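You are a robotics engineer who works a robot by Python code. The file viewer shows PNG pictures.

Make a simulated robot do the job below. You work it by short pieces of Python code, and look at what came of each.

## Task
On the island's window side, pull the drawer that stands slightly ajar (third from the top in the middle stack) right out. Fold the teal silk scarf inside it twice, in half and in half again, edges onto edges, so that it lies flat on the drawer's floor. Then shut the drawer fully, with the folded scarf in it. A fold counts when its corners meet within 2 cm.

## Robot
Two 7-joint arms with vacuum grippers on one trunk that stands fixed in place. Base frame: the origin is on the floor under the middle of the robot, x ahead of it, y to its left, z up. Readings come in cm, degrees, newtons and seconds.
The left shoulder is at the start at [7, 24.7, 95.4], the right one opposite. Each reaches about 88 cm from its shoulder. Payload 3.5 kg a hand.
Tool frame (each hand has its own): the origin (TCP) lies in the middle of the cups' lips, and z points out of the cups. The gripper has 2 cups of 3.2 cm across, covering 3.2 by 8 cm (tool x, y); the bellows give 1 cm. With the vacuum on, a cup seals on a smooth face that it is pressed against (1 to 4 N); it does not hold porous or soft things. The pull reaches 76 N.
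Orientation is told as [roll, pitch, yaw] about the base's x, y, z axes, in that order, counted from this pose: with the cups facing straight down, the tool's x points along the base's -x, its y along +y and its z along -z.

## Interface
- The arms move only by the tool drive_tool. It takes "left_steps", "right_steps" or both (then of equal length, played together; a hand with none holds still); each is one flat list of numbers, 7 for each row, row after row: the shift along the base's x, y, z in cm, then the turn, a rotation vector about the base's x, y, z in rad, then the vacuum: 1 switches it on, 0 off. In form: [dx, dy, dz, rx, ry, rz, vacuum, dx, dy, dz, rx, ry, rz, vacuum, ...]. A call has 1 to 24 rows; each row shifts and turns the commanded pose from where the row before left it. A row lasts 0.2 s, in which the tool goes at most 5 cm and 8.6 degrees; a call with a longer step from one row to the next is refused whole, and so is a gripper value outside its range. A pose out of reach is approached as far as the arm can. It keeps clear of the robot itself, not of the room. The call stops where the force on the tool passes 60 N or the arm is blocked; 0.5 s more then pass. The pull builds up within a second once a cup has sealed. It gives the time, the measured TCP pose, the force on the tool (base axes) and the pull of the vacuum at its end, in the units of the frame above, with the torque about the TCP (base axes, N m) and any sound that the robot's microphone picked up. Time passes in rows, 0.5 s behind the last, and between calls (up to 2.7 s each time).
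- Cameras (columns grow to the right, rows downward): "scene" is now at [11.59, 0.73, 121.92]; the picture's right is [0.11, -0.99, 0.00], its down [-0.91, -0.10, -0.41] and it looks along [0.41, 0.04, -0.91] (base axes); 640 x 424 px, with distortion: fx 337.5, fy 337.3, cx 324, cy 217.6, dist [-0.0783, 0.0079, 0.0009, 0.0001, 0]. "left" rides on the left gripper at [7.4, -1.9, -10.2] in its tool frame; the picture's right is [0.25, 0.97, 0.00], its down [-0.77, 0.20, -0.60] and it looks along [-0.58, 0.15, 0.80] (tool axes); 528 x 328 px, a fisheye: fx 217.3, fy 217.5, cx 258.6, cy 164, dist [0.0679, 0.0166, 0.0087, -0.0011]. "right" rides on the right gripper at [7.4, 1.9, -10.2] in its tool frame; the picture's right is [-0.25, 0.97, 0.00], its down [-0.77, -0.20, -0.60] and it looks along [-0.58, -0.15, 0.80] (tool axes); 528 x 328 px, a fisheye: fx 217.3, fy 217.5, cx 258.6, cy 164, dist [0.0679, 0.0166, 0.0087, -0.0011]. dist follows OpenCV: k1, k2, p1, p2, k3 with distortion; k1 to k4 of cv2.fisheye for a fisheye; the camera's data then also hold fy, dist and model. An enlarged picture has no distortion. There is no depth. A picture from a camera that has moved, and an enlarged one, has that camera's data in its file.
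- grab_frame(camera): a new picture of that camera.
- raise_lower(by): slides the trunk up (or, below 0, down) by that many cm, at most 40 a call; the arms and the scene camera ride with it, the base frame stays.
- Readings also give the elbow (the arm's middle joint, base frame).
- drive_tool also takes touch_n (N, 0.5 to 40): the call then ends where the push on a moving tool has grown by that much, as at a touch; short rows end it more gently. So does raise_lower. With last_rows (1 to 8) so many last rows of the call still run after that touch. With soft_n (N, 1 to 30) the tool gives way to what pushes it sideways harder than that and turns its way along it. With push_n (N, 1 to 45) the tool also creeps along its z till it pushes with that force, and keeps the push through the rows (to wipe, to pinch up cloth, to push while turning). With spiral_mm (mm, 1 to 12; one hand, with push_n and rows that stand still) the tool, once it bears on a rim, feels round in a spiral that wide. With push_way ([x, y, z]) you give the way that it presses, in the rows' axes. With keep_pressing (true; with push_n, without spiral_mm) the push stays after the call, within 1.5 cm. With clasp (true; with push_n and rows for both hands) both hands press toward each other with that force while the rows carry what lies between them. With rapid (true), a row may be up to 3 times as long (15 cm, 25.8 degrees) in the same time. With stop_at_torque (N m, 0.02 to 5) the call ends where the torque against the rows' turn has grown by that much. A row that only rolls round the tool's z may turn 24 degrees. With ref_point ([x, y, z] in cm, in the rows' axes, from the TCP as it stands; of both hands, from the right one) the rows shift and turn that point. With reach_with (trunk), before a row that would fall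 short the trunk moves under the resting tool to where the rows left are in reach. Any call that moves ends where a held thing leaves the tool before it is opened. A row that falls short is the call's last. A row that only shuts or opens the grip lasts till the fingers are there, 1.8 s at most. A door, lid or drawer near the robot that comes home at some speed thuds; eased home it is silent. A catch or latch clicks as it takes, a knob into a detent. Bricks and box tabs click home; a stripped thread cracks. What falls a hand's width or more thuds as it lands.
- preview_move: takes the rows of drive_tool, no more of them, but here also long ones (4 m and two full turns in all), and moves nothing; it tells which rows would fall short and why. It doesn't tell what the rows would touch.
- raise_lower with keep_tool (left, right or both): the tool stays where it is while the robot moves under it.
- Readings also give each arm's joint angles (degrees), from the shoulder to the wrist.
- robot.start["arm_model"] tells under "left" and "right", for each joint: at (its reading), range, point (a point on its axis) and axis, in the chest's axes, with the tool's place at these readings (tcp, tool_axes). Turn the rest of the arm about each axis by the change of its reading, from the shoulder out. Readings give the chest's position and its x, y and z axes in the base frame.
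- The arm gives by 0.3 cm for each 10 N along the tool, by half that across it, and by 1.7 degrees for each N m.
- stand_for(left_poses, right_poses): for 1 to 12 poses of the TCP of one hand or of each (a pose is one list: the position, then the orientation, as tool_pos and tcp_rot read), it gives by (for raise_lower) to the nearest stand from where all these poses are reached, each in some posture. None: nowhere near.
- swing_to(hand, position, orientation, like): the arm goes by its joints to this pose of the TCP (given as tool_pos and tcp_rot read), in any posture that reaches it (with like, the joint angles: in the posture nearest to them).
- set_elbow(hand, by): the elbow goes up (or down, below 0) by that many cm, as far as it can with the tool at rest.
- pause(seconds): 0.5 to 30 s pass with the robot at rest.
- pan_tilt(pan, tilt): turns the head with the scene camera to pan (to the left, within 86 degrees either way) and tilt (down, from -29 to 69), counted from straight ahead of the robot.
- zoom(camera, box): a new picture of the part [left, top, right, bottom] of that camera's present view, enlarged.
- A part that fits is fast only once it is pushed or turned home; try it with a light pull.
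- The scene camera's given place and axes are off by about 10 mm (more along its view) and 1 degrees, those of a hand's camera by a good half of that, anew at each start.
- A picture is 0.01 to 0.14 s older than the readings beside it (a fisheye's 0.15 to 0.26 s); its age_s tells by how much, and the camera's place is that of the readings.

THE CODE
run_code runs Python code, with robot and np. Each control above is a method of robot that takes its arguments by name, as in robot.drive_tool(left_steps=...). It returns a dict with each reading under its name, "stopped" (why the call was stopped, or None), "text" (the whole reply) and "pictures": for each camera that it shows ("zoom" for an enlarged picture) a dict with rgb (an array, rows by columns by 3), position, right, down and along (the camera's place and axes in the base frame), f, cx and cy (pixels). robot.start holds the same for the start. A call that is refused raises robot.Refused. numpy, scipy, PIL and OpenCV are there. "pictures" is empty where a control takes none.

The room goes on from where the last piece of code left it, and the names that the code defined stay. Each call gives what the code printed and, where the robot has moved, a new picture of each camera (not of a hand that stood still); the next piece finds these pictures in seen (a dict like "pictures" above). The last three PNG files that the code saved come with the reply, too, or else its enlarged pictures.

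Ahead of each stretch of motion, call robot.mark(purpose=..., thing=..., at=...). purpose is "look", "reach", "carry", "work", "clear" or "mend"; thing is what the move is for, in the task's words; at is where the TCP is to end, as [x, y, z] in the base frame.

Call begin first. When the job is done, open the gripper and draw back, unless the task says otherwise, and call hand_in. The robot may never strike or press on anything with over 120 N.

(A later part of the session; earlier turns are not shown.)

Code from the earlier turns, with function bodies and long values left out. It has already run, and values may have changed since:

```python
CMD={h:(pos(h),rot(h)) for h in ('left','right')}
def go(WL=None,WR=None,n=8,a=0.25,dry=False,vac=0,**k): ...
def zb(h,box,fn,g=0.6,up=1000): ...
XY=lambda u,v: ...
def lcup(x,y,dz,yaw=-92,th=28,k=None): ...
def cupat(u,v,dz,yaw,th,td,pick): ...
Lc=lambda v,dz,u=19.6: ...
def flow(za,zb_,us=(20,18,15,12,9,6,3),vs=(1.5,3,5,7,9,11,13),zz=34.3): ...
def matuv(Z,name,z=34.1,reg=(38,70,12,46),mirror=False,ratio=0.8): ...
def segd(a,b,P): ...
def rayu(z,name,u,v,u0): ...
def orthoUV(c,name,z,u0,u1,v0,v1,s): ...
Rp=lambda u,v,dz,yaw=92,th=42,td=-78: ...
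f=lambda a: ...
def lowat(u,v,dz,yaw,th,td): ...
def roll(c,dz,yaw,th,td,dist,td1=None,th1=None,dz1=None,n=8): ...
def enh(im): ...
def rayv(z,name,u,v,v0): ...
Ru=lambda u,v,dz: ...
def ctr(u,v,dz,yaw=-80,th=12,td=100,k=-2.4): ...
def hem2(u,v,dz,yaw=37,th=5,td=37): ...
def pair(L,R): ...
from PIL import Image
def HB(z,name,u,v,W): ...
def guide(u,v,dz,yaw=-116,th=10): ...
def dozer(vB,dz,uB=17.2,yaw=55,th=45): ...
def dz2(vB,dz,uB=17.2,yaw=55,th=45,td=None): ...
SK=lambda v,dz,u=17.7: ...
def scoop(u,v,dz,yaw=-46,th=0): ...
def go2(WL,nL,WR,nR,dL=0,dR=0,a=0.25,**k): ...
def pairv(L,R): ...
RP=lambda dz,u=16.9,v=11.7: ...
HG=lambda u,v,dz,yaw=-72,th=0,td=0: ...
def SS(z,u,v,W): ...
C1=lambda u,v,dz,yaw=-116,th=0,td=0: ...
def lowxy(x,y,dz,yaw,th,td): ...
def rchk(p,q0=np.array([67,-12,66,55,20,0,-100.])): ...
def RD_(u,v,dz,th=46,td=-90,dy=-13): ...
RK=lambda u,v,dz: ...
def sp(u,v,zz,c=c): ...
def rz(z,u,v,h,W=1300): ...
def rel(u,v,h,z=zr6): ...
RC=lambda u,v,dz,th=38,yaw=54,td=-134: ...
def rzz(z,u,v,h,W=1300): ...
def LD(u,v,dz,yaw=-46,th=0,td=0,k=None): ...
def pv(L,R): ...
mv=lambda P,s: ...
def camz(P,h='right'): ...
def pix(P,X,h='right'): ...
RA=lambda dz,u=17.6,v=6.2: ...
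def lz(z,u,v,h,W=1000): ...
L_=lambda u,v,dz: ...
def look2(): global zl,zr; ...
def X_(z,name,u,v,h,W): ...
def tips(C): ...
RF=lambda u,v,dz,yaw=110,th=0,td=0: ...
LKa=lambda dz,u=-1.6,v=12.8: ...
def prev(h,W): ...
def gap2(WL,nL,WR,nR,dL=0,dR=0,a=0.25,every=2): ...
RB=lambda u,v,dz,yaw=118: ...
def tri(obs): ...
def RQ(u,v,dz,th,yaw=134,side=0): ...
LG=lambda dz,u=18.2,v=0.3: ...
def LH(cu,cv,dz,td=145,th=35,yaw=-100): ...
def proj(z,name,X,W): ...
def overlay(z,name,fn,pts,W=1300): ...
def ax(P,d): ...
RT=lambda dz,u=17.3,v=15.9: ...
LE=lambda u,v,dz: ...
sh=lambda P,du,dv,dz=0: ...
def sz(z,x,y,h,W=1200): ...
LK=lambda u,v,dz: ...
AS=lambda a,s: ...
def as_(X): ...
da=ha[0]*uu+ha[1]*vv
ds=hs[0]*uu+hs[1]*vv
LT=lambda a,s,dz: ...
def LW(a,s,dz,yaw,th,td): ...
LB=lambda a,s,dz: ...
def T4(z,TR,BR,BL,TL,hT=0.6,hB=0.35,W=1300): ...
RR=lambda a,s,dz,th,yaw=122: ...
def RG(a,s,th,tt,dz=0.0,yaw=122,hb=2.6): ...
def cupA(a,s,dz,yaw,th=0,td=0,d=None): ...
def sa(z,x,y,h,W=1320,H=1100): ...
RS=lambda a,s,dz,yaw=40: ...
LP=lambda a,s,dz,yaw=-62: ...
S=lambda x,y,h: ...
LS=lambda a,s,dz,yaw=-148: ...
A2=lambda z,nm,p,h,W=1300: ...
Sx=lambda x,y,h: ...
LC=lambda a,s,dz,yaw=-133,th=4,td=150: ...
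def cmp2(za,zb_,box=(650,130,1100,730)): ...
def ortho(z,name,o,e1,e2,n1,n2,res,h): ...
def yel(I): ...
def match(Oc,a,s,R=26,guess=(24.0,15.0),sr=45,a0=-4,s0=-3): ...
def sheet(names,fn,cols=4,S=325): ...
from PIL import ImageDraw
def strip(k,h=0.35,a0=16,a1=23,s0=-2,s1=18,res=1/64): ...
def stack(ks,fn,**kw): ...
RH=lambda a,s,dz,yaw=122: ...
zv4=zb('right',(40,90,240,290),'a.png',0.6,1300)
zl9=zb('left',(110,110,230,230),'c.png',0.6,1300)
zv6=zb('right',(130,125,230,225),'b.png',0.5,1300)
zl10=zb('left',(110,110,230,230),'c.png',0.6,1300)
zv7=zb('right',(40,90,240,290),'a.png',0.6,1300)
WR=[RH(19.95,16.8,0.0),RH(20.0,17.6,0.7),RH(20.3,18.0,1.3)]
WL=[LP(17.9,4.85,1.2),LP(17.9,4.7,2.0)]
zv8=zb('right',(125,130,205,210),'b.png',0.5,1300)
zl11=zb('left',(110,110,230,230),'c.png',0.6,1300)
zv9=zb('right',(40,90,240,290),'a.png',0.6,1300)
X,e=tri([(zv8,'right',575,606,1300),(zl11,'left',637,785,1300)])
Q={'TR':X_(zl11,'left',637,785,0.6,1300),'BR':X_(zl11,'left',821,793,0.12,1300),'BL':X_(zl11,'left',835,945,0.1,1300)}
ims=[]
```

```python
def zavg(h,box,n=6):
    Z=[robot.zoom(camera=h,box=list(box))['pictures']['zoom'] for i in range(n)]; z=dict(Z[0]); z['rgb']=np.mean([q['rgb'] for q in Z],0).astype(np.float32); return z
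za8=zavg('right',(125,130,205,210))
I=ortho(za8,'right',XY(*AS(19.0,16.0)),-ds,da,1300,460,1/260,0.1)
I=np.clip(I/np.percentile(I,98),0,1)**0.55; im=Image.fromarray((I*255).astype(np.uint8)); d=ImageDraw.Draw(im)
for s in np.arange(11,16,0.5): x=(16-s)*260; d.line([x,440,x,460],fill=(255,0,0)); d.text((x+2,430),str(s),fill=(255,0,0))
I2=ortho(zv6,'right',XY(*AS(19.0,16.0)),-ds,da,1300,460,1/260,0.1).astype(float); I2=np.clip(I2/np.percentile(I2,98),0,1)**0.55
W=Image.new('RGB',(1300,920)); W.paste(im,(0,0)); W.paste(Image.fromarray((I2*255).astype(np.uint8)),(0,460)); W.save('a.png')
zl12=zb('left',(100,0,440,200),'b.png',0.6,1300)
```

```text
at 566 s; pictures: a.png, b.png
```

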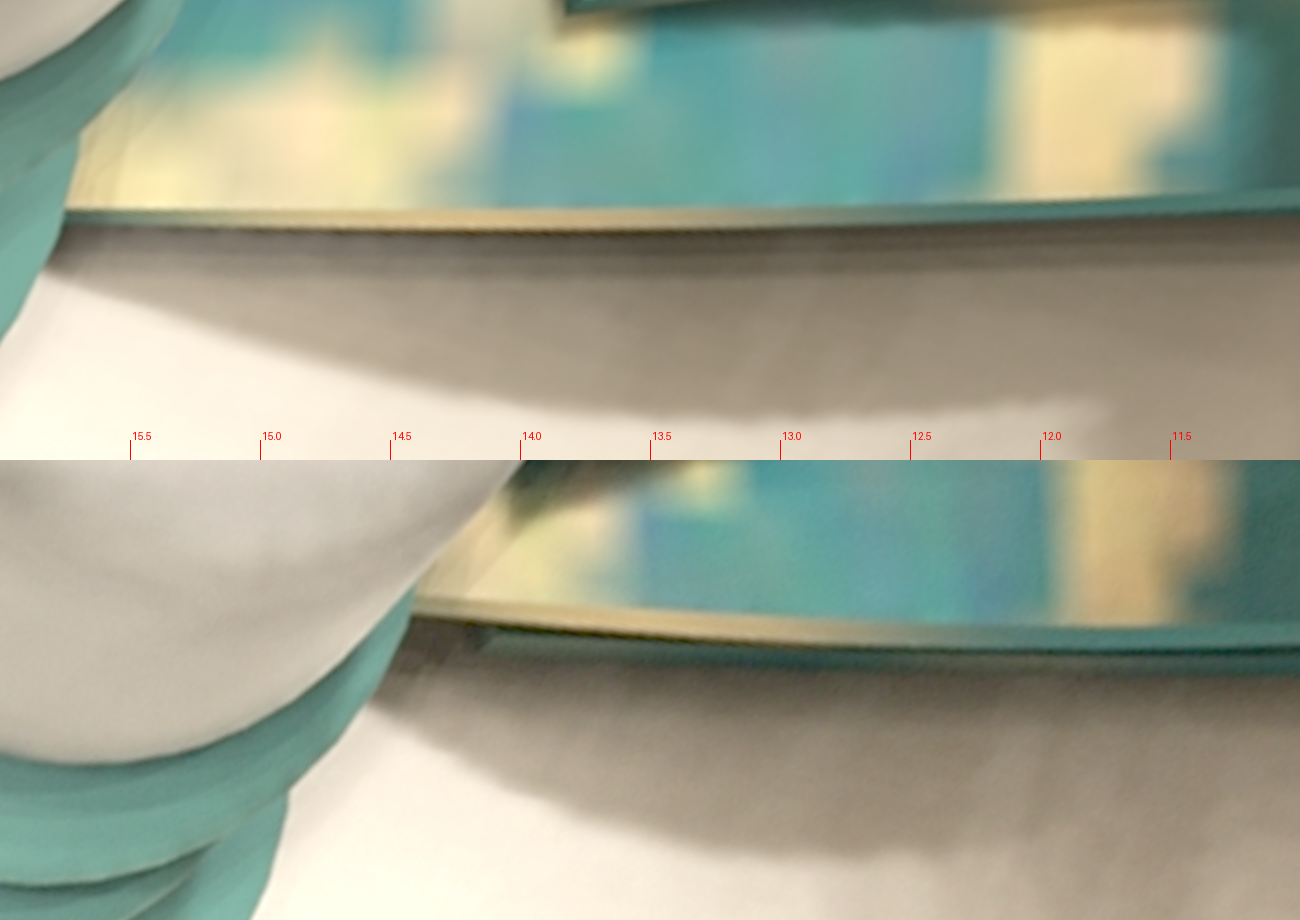

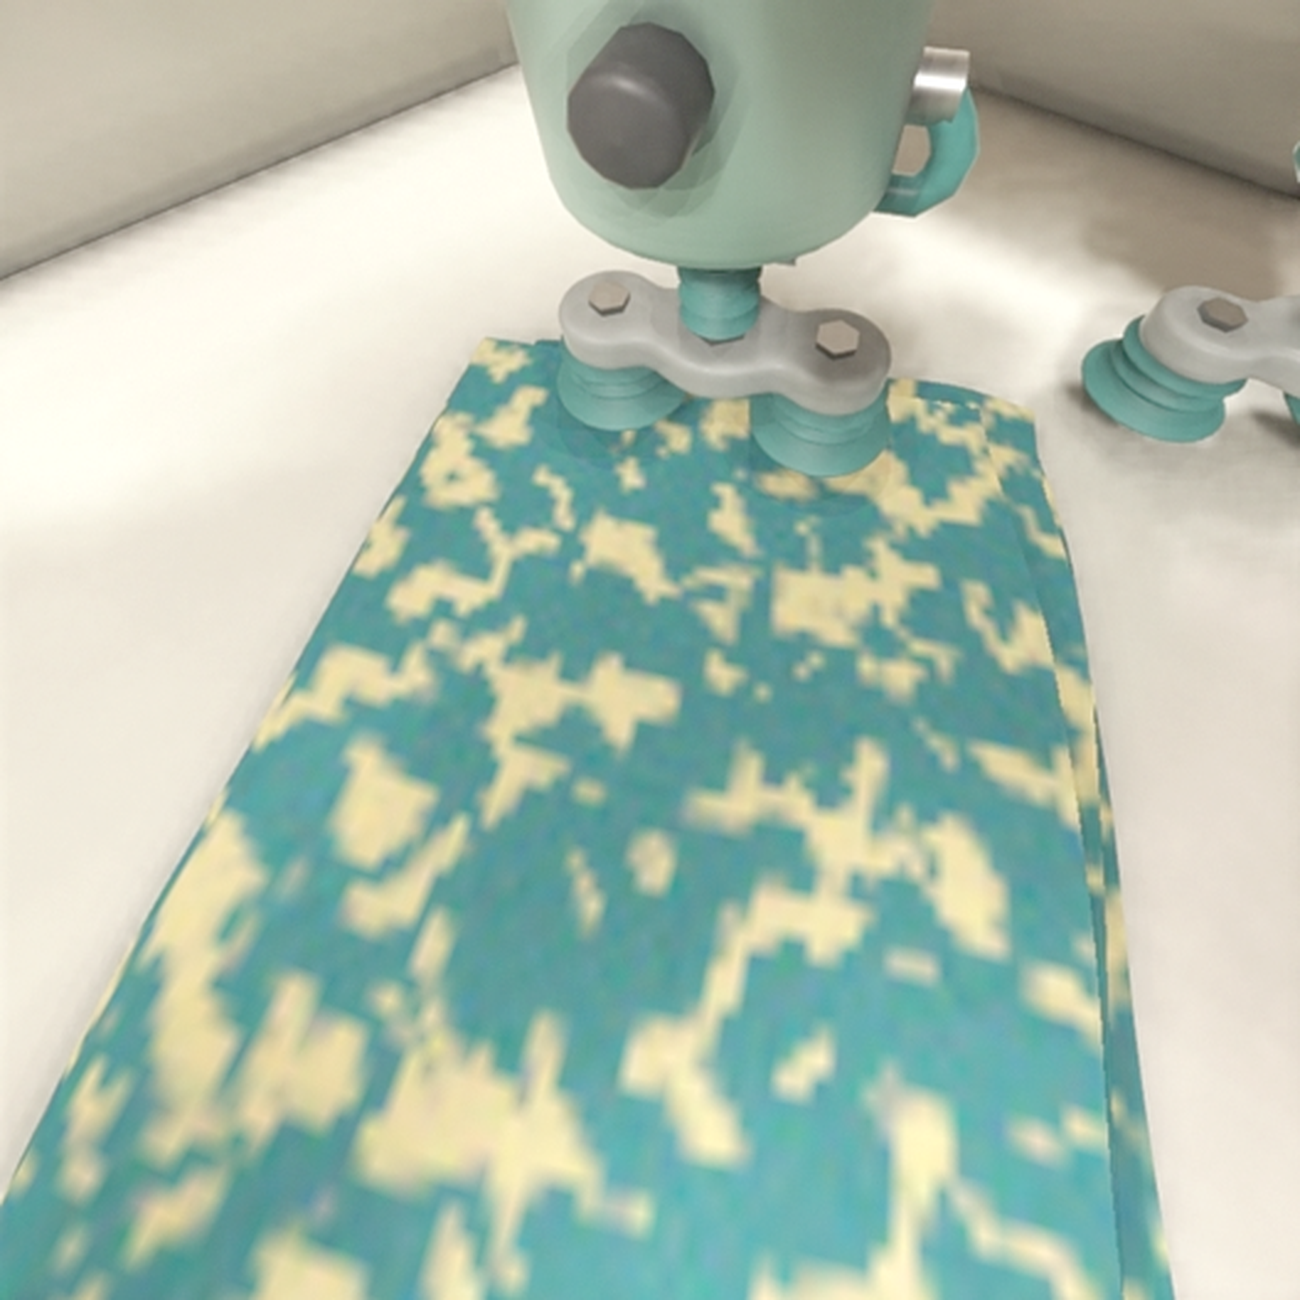

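```python
WR=[RH(19.3,16.6,1.25),RH(19.25,16.5,0.8),RH(19.25,16.5,0.1),RH(19.25,16.5,-0.45)]
WL=[LP(17.9,4.5,1.2),LP(17.9,4.4,0.6)]
robot.mark(purpose='reach',thing='teal silk scarf',at=[float(v) for v in WR[-1][0]])
r=go2(WL,6,WR,9,dL=3)
zl13=zb('left',(110,110,230,230),'a.png',0.6,1000)
robot.mark(purpose='work',thing='teal silk scarf',at=[float(v) for v in RH(19.25,16.05,-0.45)[0]])
r=go2([LP(17.9,4.6,0.6)],4,[RH(19.25,16.05,-0.45)],4)
zl14=zb('left',(110,110,230,230),'c.png',0.6,1000)
zv10=zb('right',(40,90,240,290),'b.png',0.6,1300)
```

```text
t 567.9 stopped None chest [-0.0, 0.0, 80.54] []
  left [53.57, 15.3, 33.82] [-0.1, -0.1, -62.3] F [0.4, 0.3, 0.1] T [-0.03, 0.01, -0.01] pull 0.1 q [84.3, 17.4, 56.8, 79.7, 54.5, -0.6, -88.1] el [41.48, 32.66, 75.4]
  right [44.18, 7.7, 32.85] [-0.1, -0.4, 121.7] F [-0.1, -0.6, 2.2] T [0.06, -0.01, -0.02] pull 0.2 q [83.6, -15.0, 51.5, 73.9, 52.5, -3.5, -119.5] el [40.68, -13.09, 74.91]
t 569.1 stopped None chest [-0.0, 0.0, 80.53] []
  left [53.49, 15.31, 34.06] [-0.1, -0.2, -62.2] F [0.2, -0.2, -0.2] T [0.0, -0.01, -0.04] pull 0.0 q [84.4, 17.5, 56.8, 80.3, 54.6, -0.4, -87.7] el [41.5, 32.67, 75.47]
  right [44.65, 7.73, 32.76] [-0.1, -0.4, 121.7] F [0.2, 0.1, 3.5] T [0.0, -0.03, -0.01] pull 0.1 q [83.6, -15.4, 51.3, 72.8, 52.3, -4.2, -119.9] el [40.23, -12.65, 74.82]
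at 569 s; pictures: scene, right, left, a.png, c.png, b.png
```

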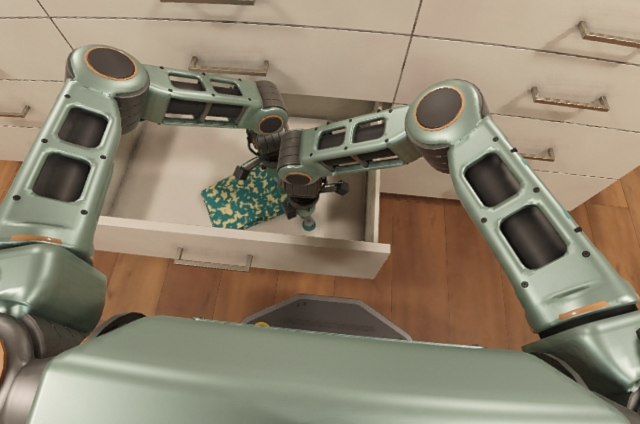

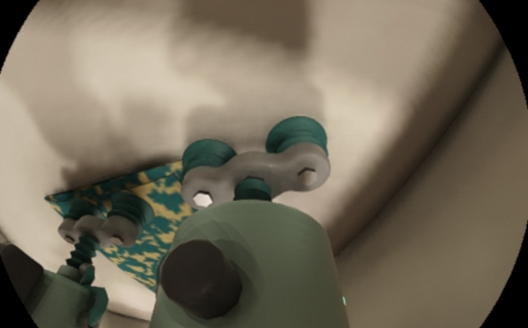

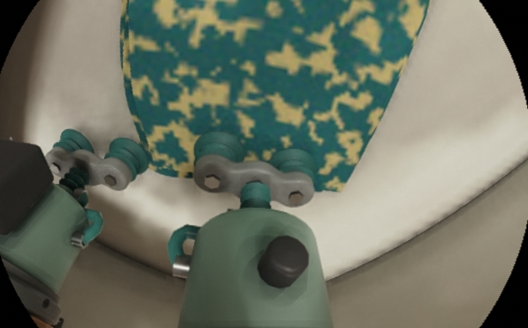

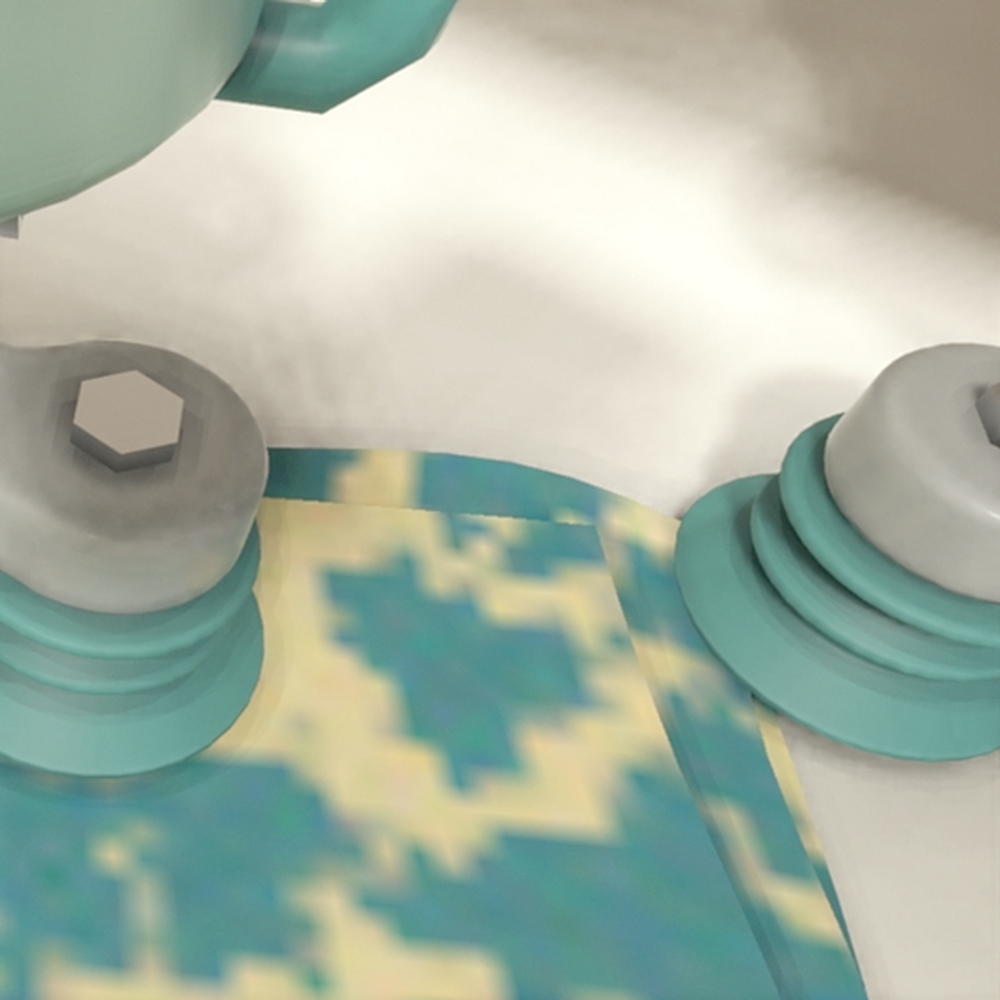

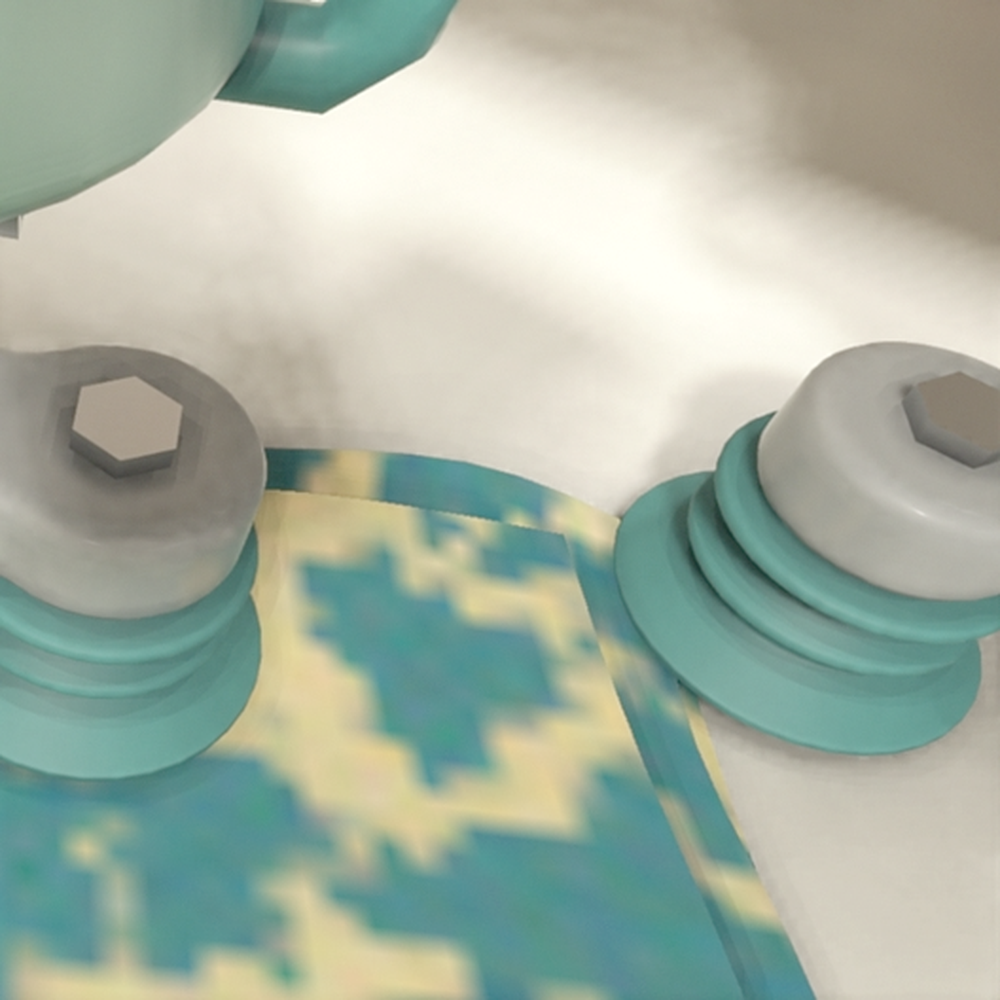

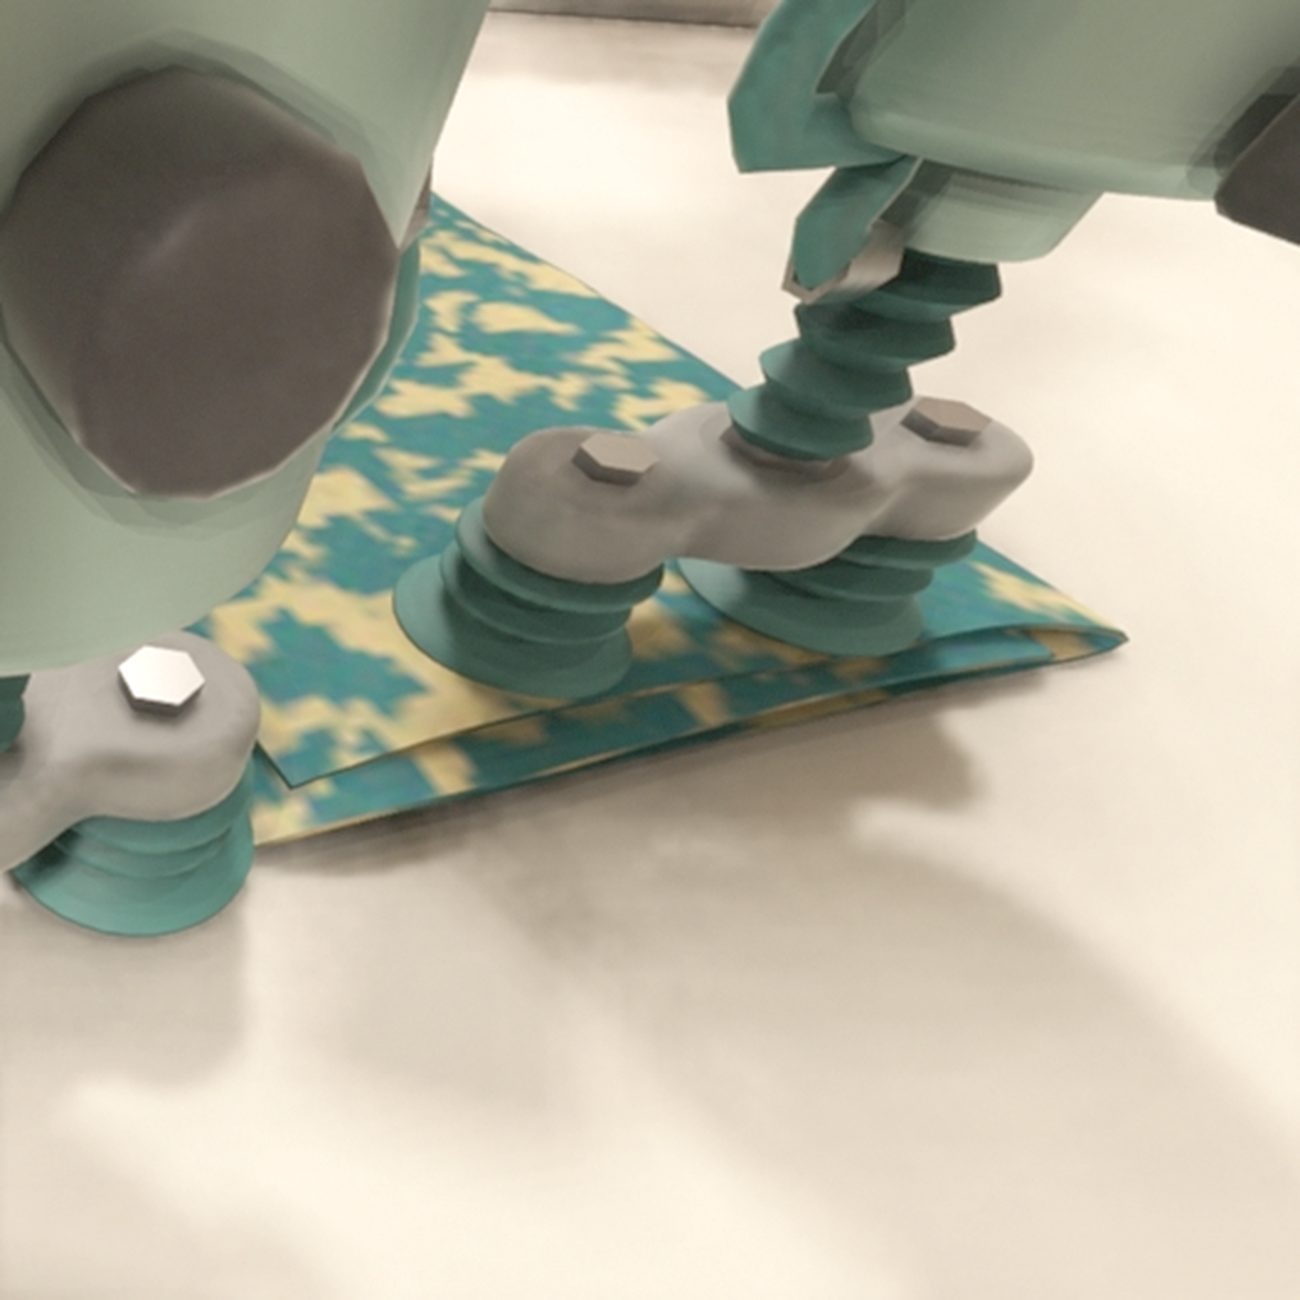

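```python
WL=[LP(17.8,4.6,1.5),LP(12,5.4,2.6),LP(3,7.0,2.4),LP(1.5,7.2,1.0),LP(1.5,7.2,-0.45)]
gap2(WL,14,[CMD['right']],14,every=2)
```

```text
2 [53.5 15.4 35. ] [44.7  7.9 32.9] gap 2.7 (5.5, 'h2', 14) (4.8, 'wallR', 9) lip 1.7 -0.4 err 0.0 0.0
4 [51.8 17.5 35.8] [44.7  7.9 32.9] gap 3.1 (6.9, 'h2', 13) (4.8, 'wallR', 9) lip 2.5 -0.4 err 0.0 0.0
6 [49.  20.7 36. ] [44.7  7.9 32.9] gap 4.6 (6.9, 'front', 9) (4.8, 'wallR', 9) lip 2.7 -0.4 err 0.0 0.0
8 [46.3 23.5 36. ] [44.7  7.9 32.9] gap 6.7 (4.3, 'front', 9) (4.8, 'wallR', 9) lip 2.7 -0.4 err 0.0 0.0
10 [43.9 26.2 35.8] [44.7  7.9 32.9] gap 8.3 (1.8, 'front', 9) (4.8, 'wallR', 9) lip 2.5 -0.4 err 0.0 0.0
12 [42.6 27.8 34.1] [44.7  7.9 32.9] gap 9.4 (0.5, 'front', 9) (4.8, 'wallR', 9) lip 0.8 -0.4 err 0.0 0.0
14 [42.6 27.8 32.9] [44.7  7.9 32.9] gap 9.3 (0.5, 'front', 9) (4.8, 'wallR', 9) lip -0.4 -0.4 err 0.0 0.0
every row is in reach
at 569 s; pictures: scene
```

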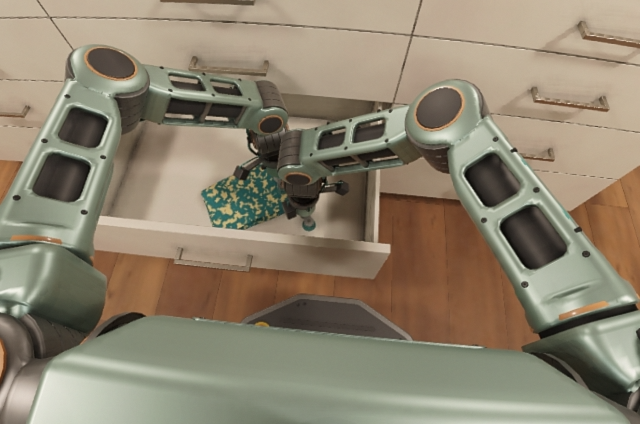

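```python
WL=[LP(17.8,4.6,1.5),cupA(13,7.0,2.6,-78,d=-ds),cupA(4,11.5,2.4,-115),cupA(1.5,12.3,1.0,-125),cupA(1.5,12.3,-0.45,-125)]
gap2(WL,16,[CMD['right']],16,every=2)
```

```text
2 [53.4 15.5 35. ] [44.7  7.9 32.9] gap 2.7 (5.6, 'h2', 14) (4.8, 'wallR', 9) lip 1.7 -0.4 err 0.0 0.0
4 [50.7 17.3 35.8] [44.7  7.9 32.9] gap 2.3 (7.8, 'h2', 13) (4.8, 'wallR', 9) lip 2.5 -0.4 err 0.0 0.0
6 [47.9 19.6 36. ] [44.7  7.9 32.9] gap 3.2 (8.3, 'front', 9) (4.8, 'wallR', 9) lip 2.7 -0.4 err 0.0 0.0
8 [46.7 21.  36. ] [44.7  7.9 32.9] gap 3.7 (8.3, 'front', 12) (4.8, 'wallR', 9) lip 2.7 -0.4 err 0.0 0.0
10 [45.7 22.3 35.9] [44.7  7.9 32.9] gap 4.3 (7.3, 'front', 17) (4.8, 'wallR', 9) lip 2.6 -0.4 err 0.0 0.0
12 [44.2 23.8 35.7] [44.7  7.9 32.9] gap 5.6 (5.7, 'front', 17) (4.8, 'wallR', 9) lip 2.4 -0.4 err 0.0 0.0
14 [42.3 24.8 34.3] [44.7  7.9 32.9] gap 6.9 (3.6, 'front', 17) (4.8, 'wallR', 9) lip 1.0 -0.4 err 0.0 0.0
16 [42.3 24.8 32.9] [44.7  7.9 32.9] gap 6.8 (3.4, 'front', 17) (4.8, 'wallR', 9) lip -0.4 -0.4 err 0.0 0.0
every row is in reach
at 569 s; pictures: scene
```

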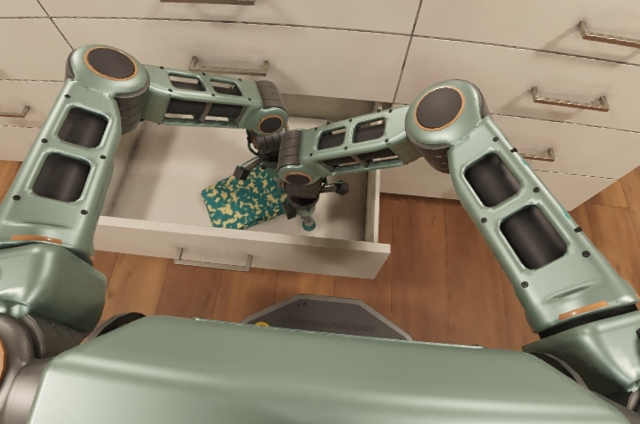

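```python
WL=[LP(17.8,4.6,1.5),cupA(13,5.5,2.6,-78,d=-ds),cupA(4,11.3,2.4,-115),cupA(1.5,12.3,1.0,-125),cupA(1.5,12.3,-0.45,-125)]
robot.mark(purpose='reach',thing='teal silk scarf',at=[float(v) for v in WL[-1][0]])
r=go(WL,None,n=16)
zv11=zb('right',(40,90,240,290),'a.png',0.6,1300)
robot.mark(purpose='work',thing='teal silk scarf',at=[float(v) for v in RH(20.1,16.05,-0.45)[0]])
r=go(None,[RH(20.1,16.05,-0.45)],n=5)
zv12=zb('right',(40,90,240,290),'b.png',0.6,1300)
stack([zv10,zv11,zv12],'c.png',a0=16.5,a1=22,h=0.3)
```

```text
t 572.7 stopped None chest [-0.02, -0.07, 80.27] []
  left [42.18, 24.77, 32.81] [0.0, -0.1, -125.1] F [0.1, -1.7, 5.4] T [0.04, 0.01, 0.02] pull 0.0 q [91.1, 32.4, 41.1, 107.4, 42.7, 11.9, -145.8] el [38.73, 41.89, 78.49]
t 574.0 stopped None chest [-0.03, -0.07, 80.26] []
  right [45.16, 7.06, 32.95] [-0.2, -0.4, 121.7] F [-1.5, 0.5, 2.9] T [0.01, 0.01, 0.04] pull 0.0 q [84.3, -14.4, 51.2, 73.6, 52.1, -4.5, -120.2] el [40.53, -13.32, 75.0]
at 574 s; pictures: scene, right, left, a.png, b.png, c.png
```

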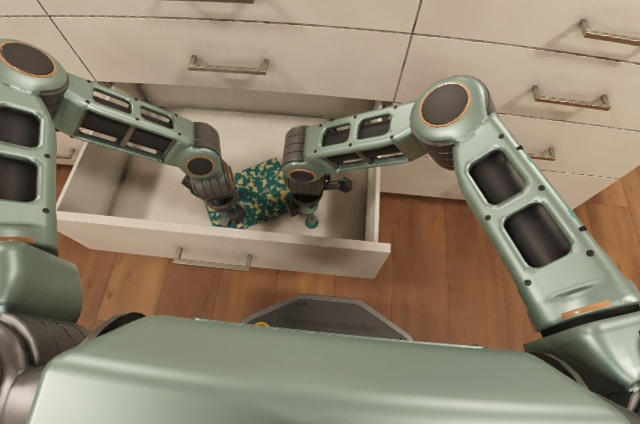

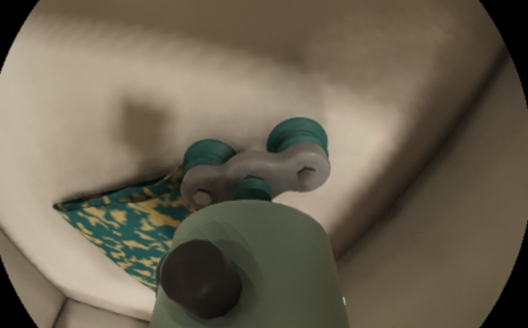

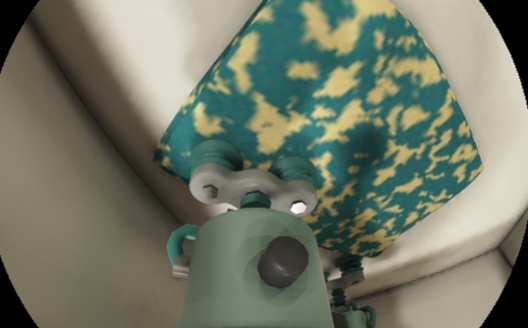

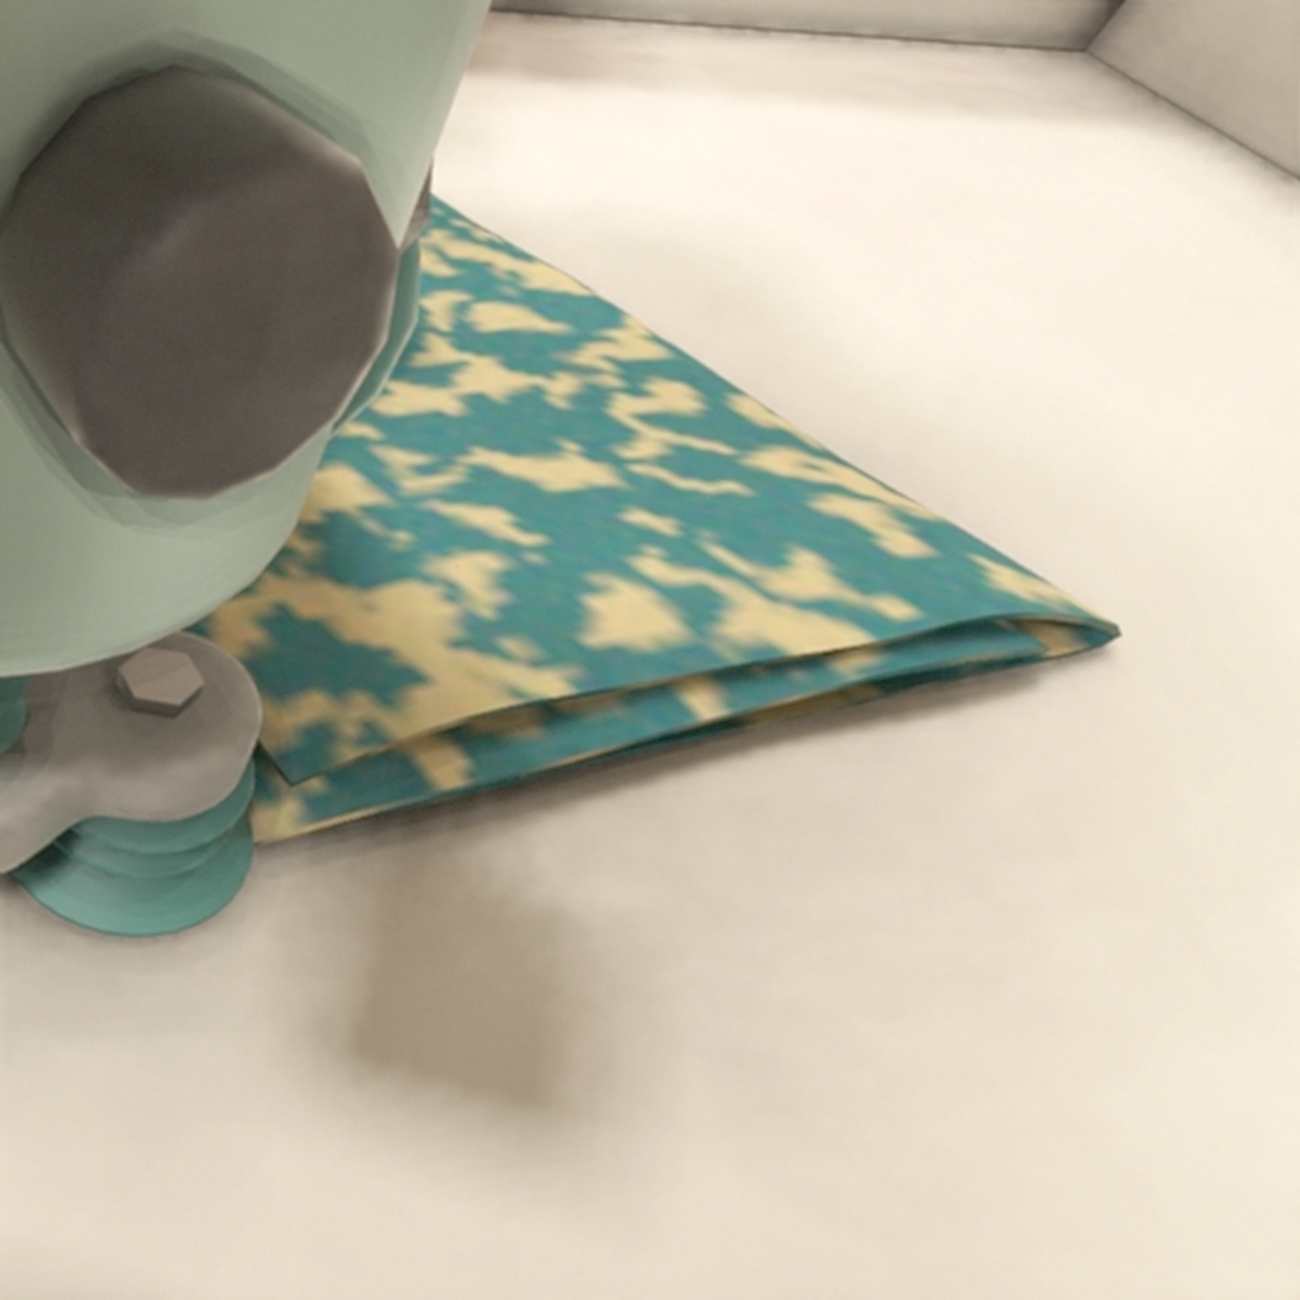

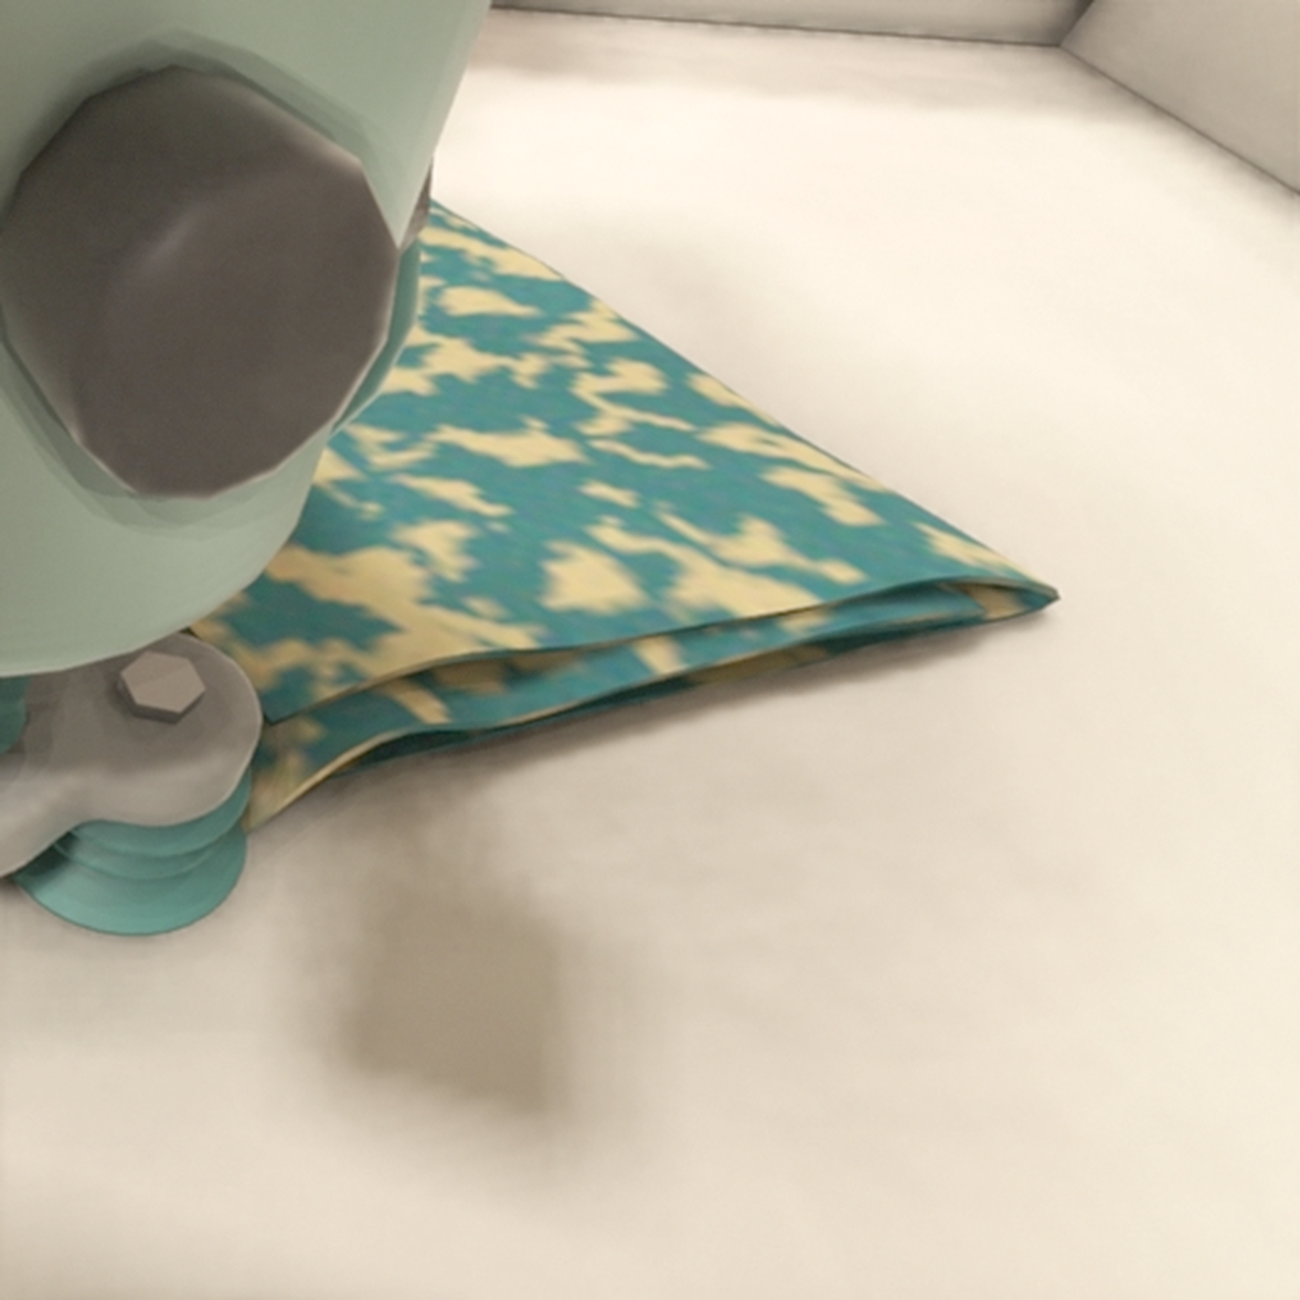

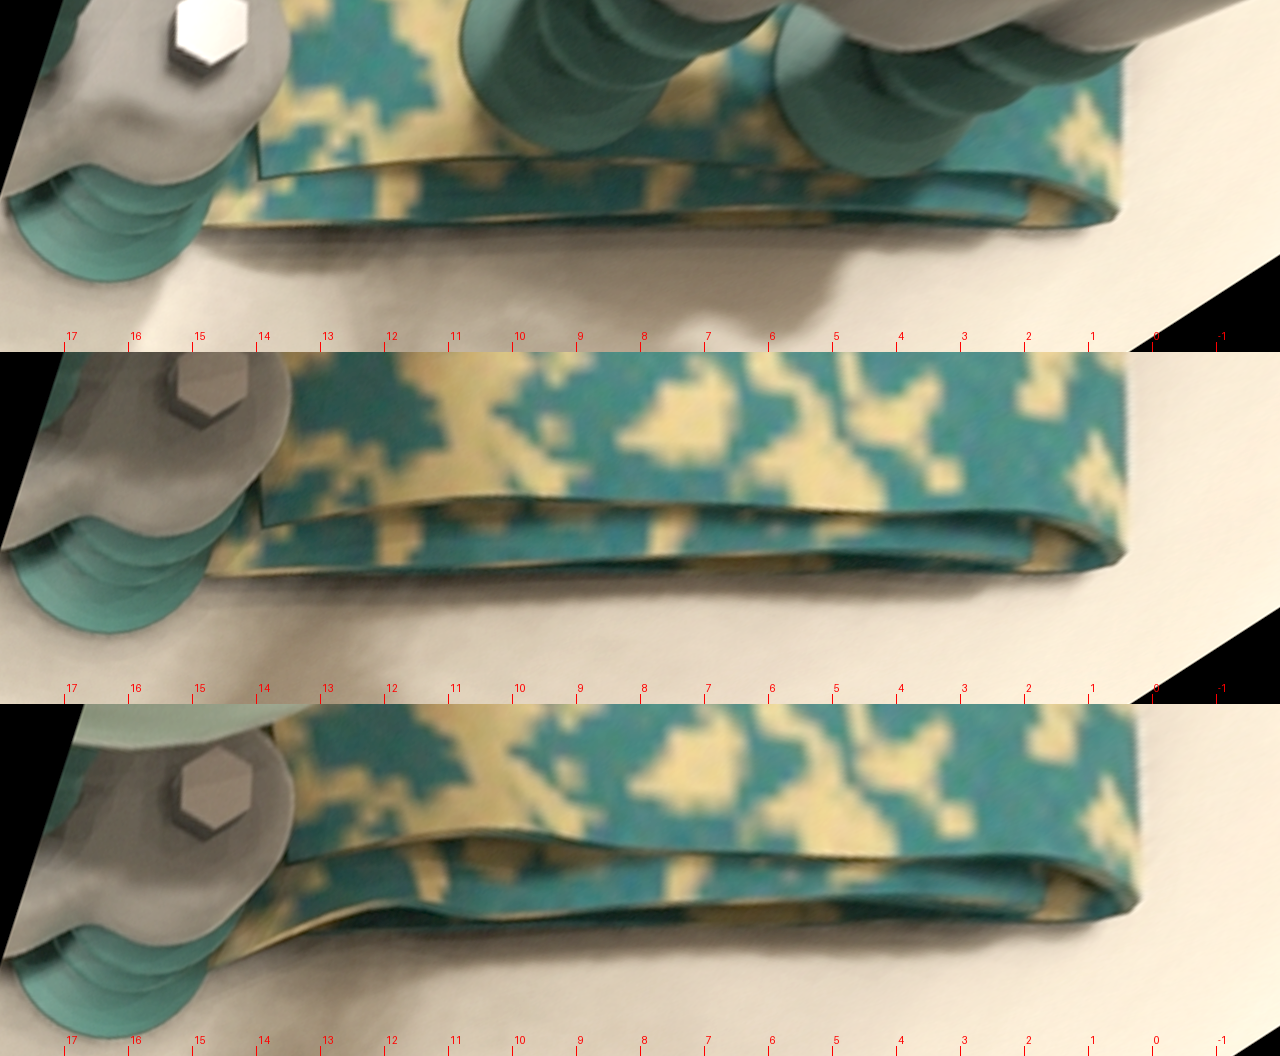

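```python
WR=[RH(20.1,16.05,0.3),RH(20.1,16.1,1.1),RH(19.8,18.6,1.6)]
robot.mark(purpose='clear',thing='teal silk scarf',at=[float(v) for v in WR[-1][0]])
r=go(None,WR,n=8)
zv13=zavg('right',(120,125,200,205),3); Image.fromarray((255*np.clip(zv13['rgb'][::-1,::-1]/np.percentile(zv13['rgb'],99),0,1)**0.55).astype(np.uint8)).resize((1300,1300),Image.LANCZOS).save('a.png')
zv14=zb('right',(40,90,240,290),'b.png',0.6,1300)
zl15=zb('left',(310,215,400,305),'c.png',0.6,1300)
```

```text
t 576.2 stopped None chest [0.02, 0.08, 80.48] []
  right [42.82, 6.12, 34.92] [-0.2, -0.4, 121.7] F [-0.3, -0.3, -1.0] T [0.01, 0.03, -0.02] pull 0.1 q [86.4, -11.3, 53.9, 82.9, 54.1, -0.6, -116.2] el [41.5, -15.3, 76.61]
at 576 s; pictures: scene, right, a.png, b.png, c.png
```

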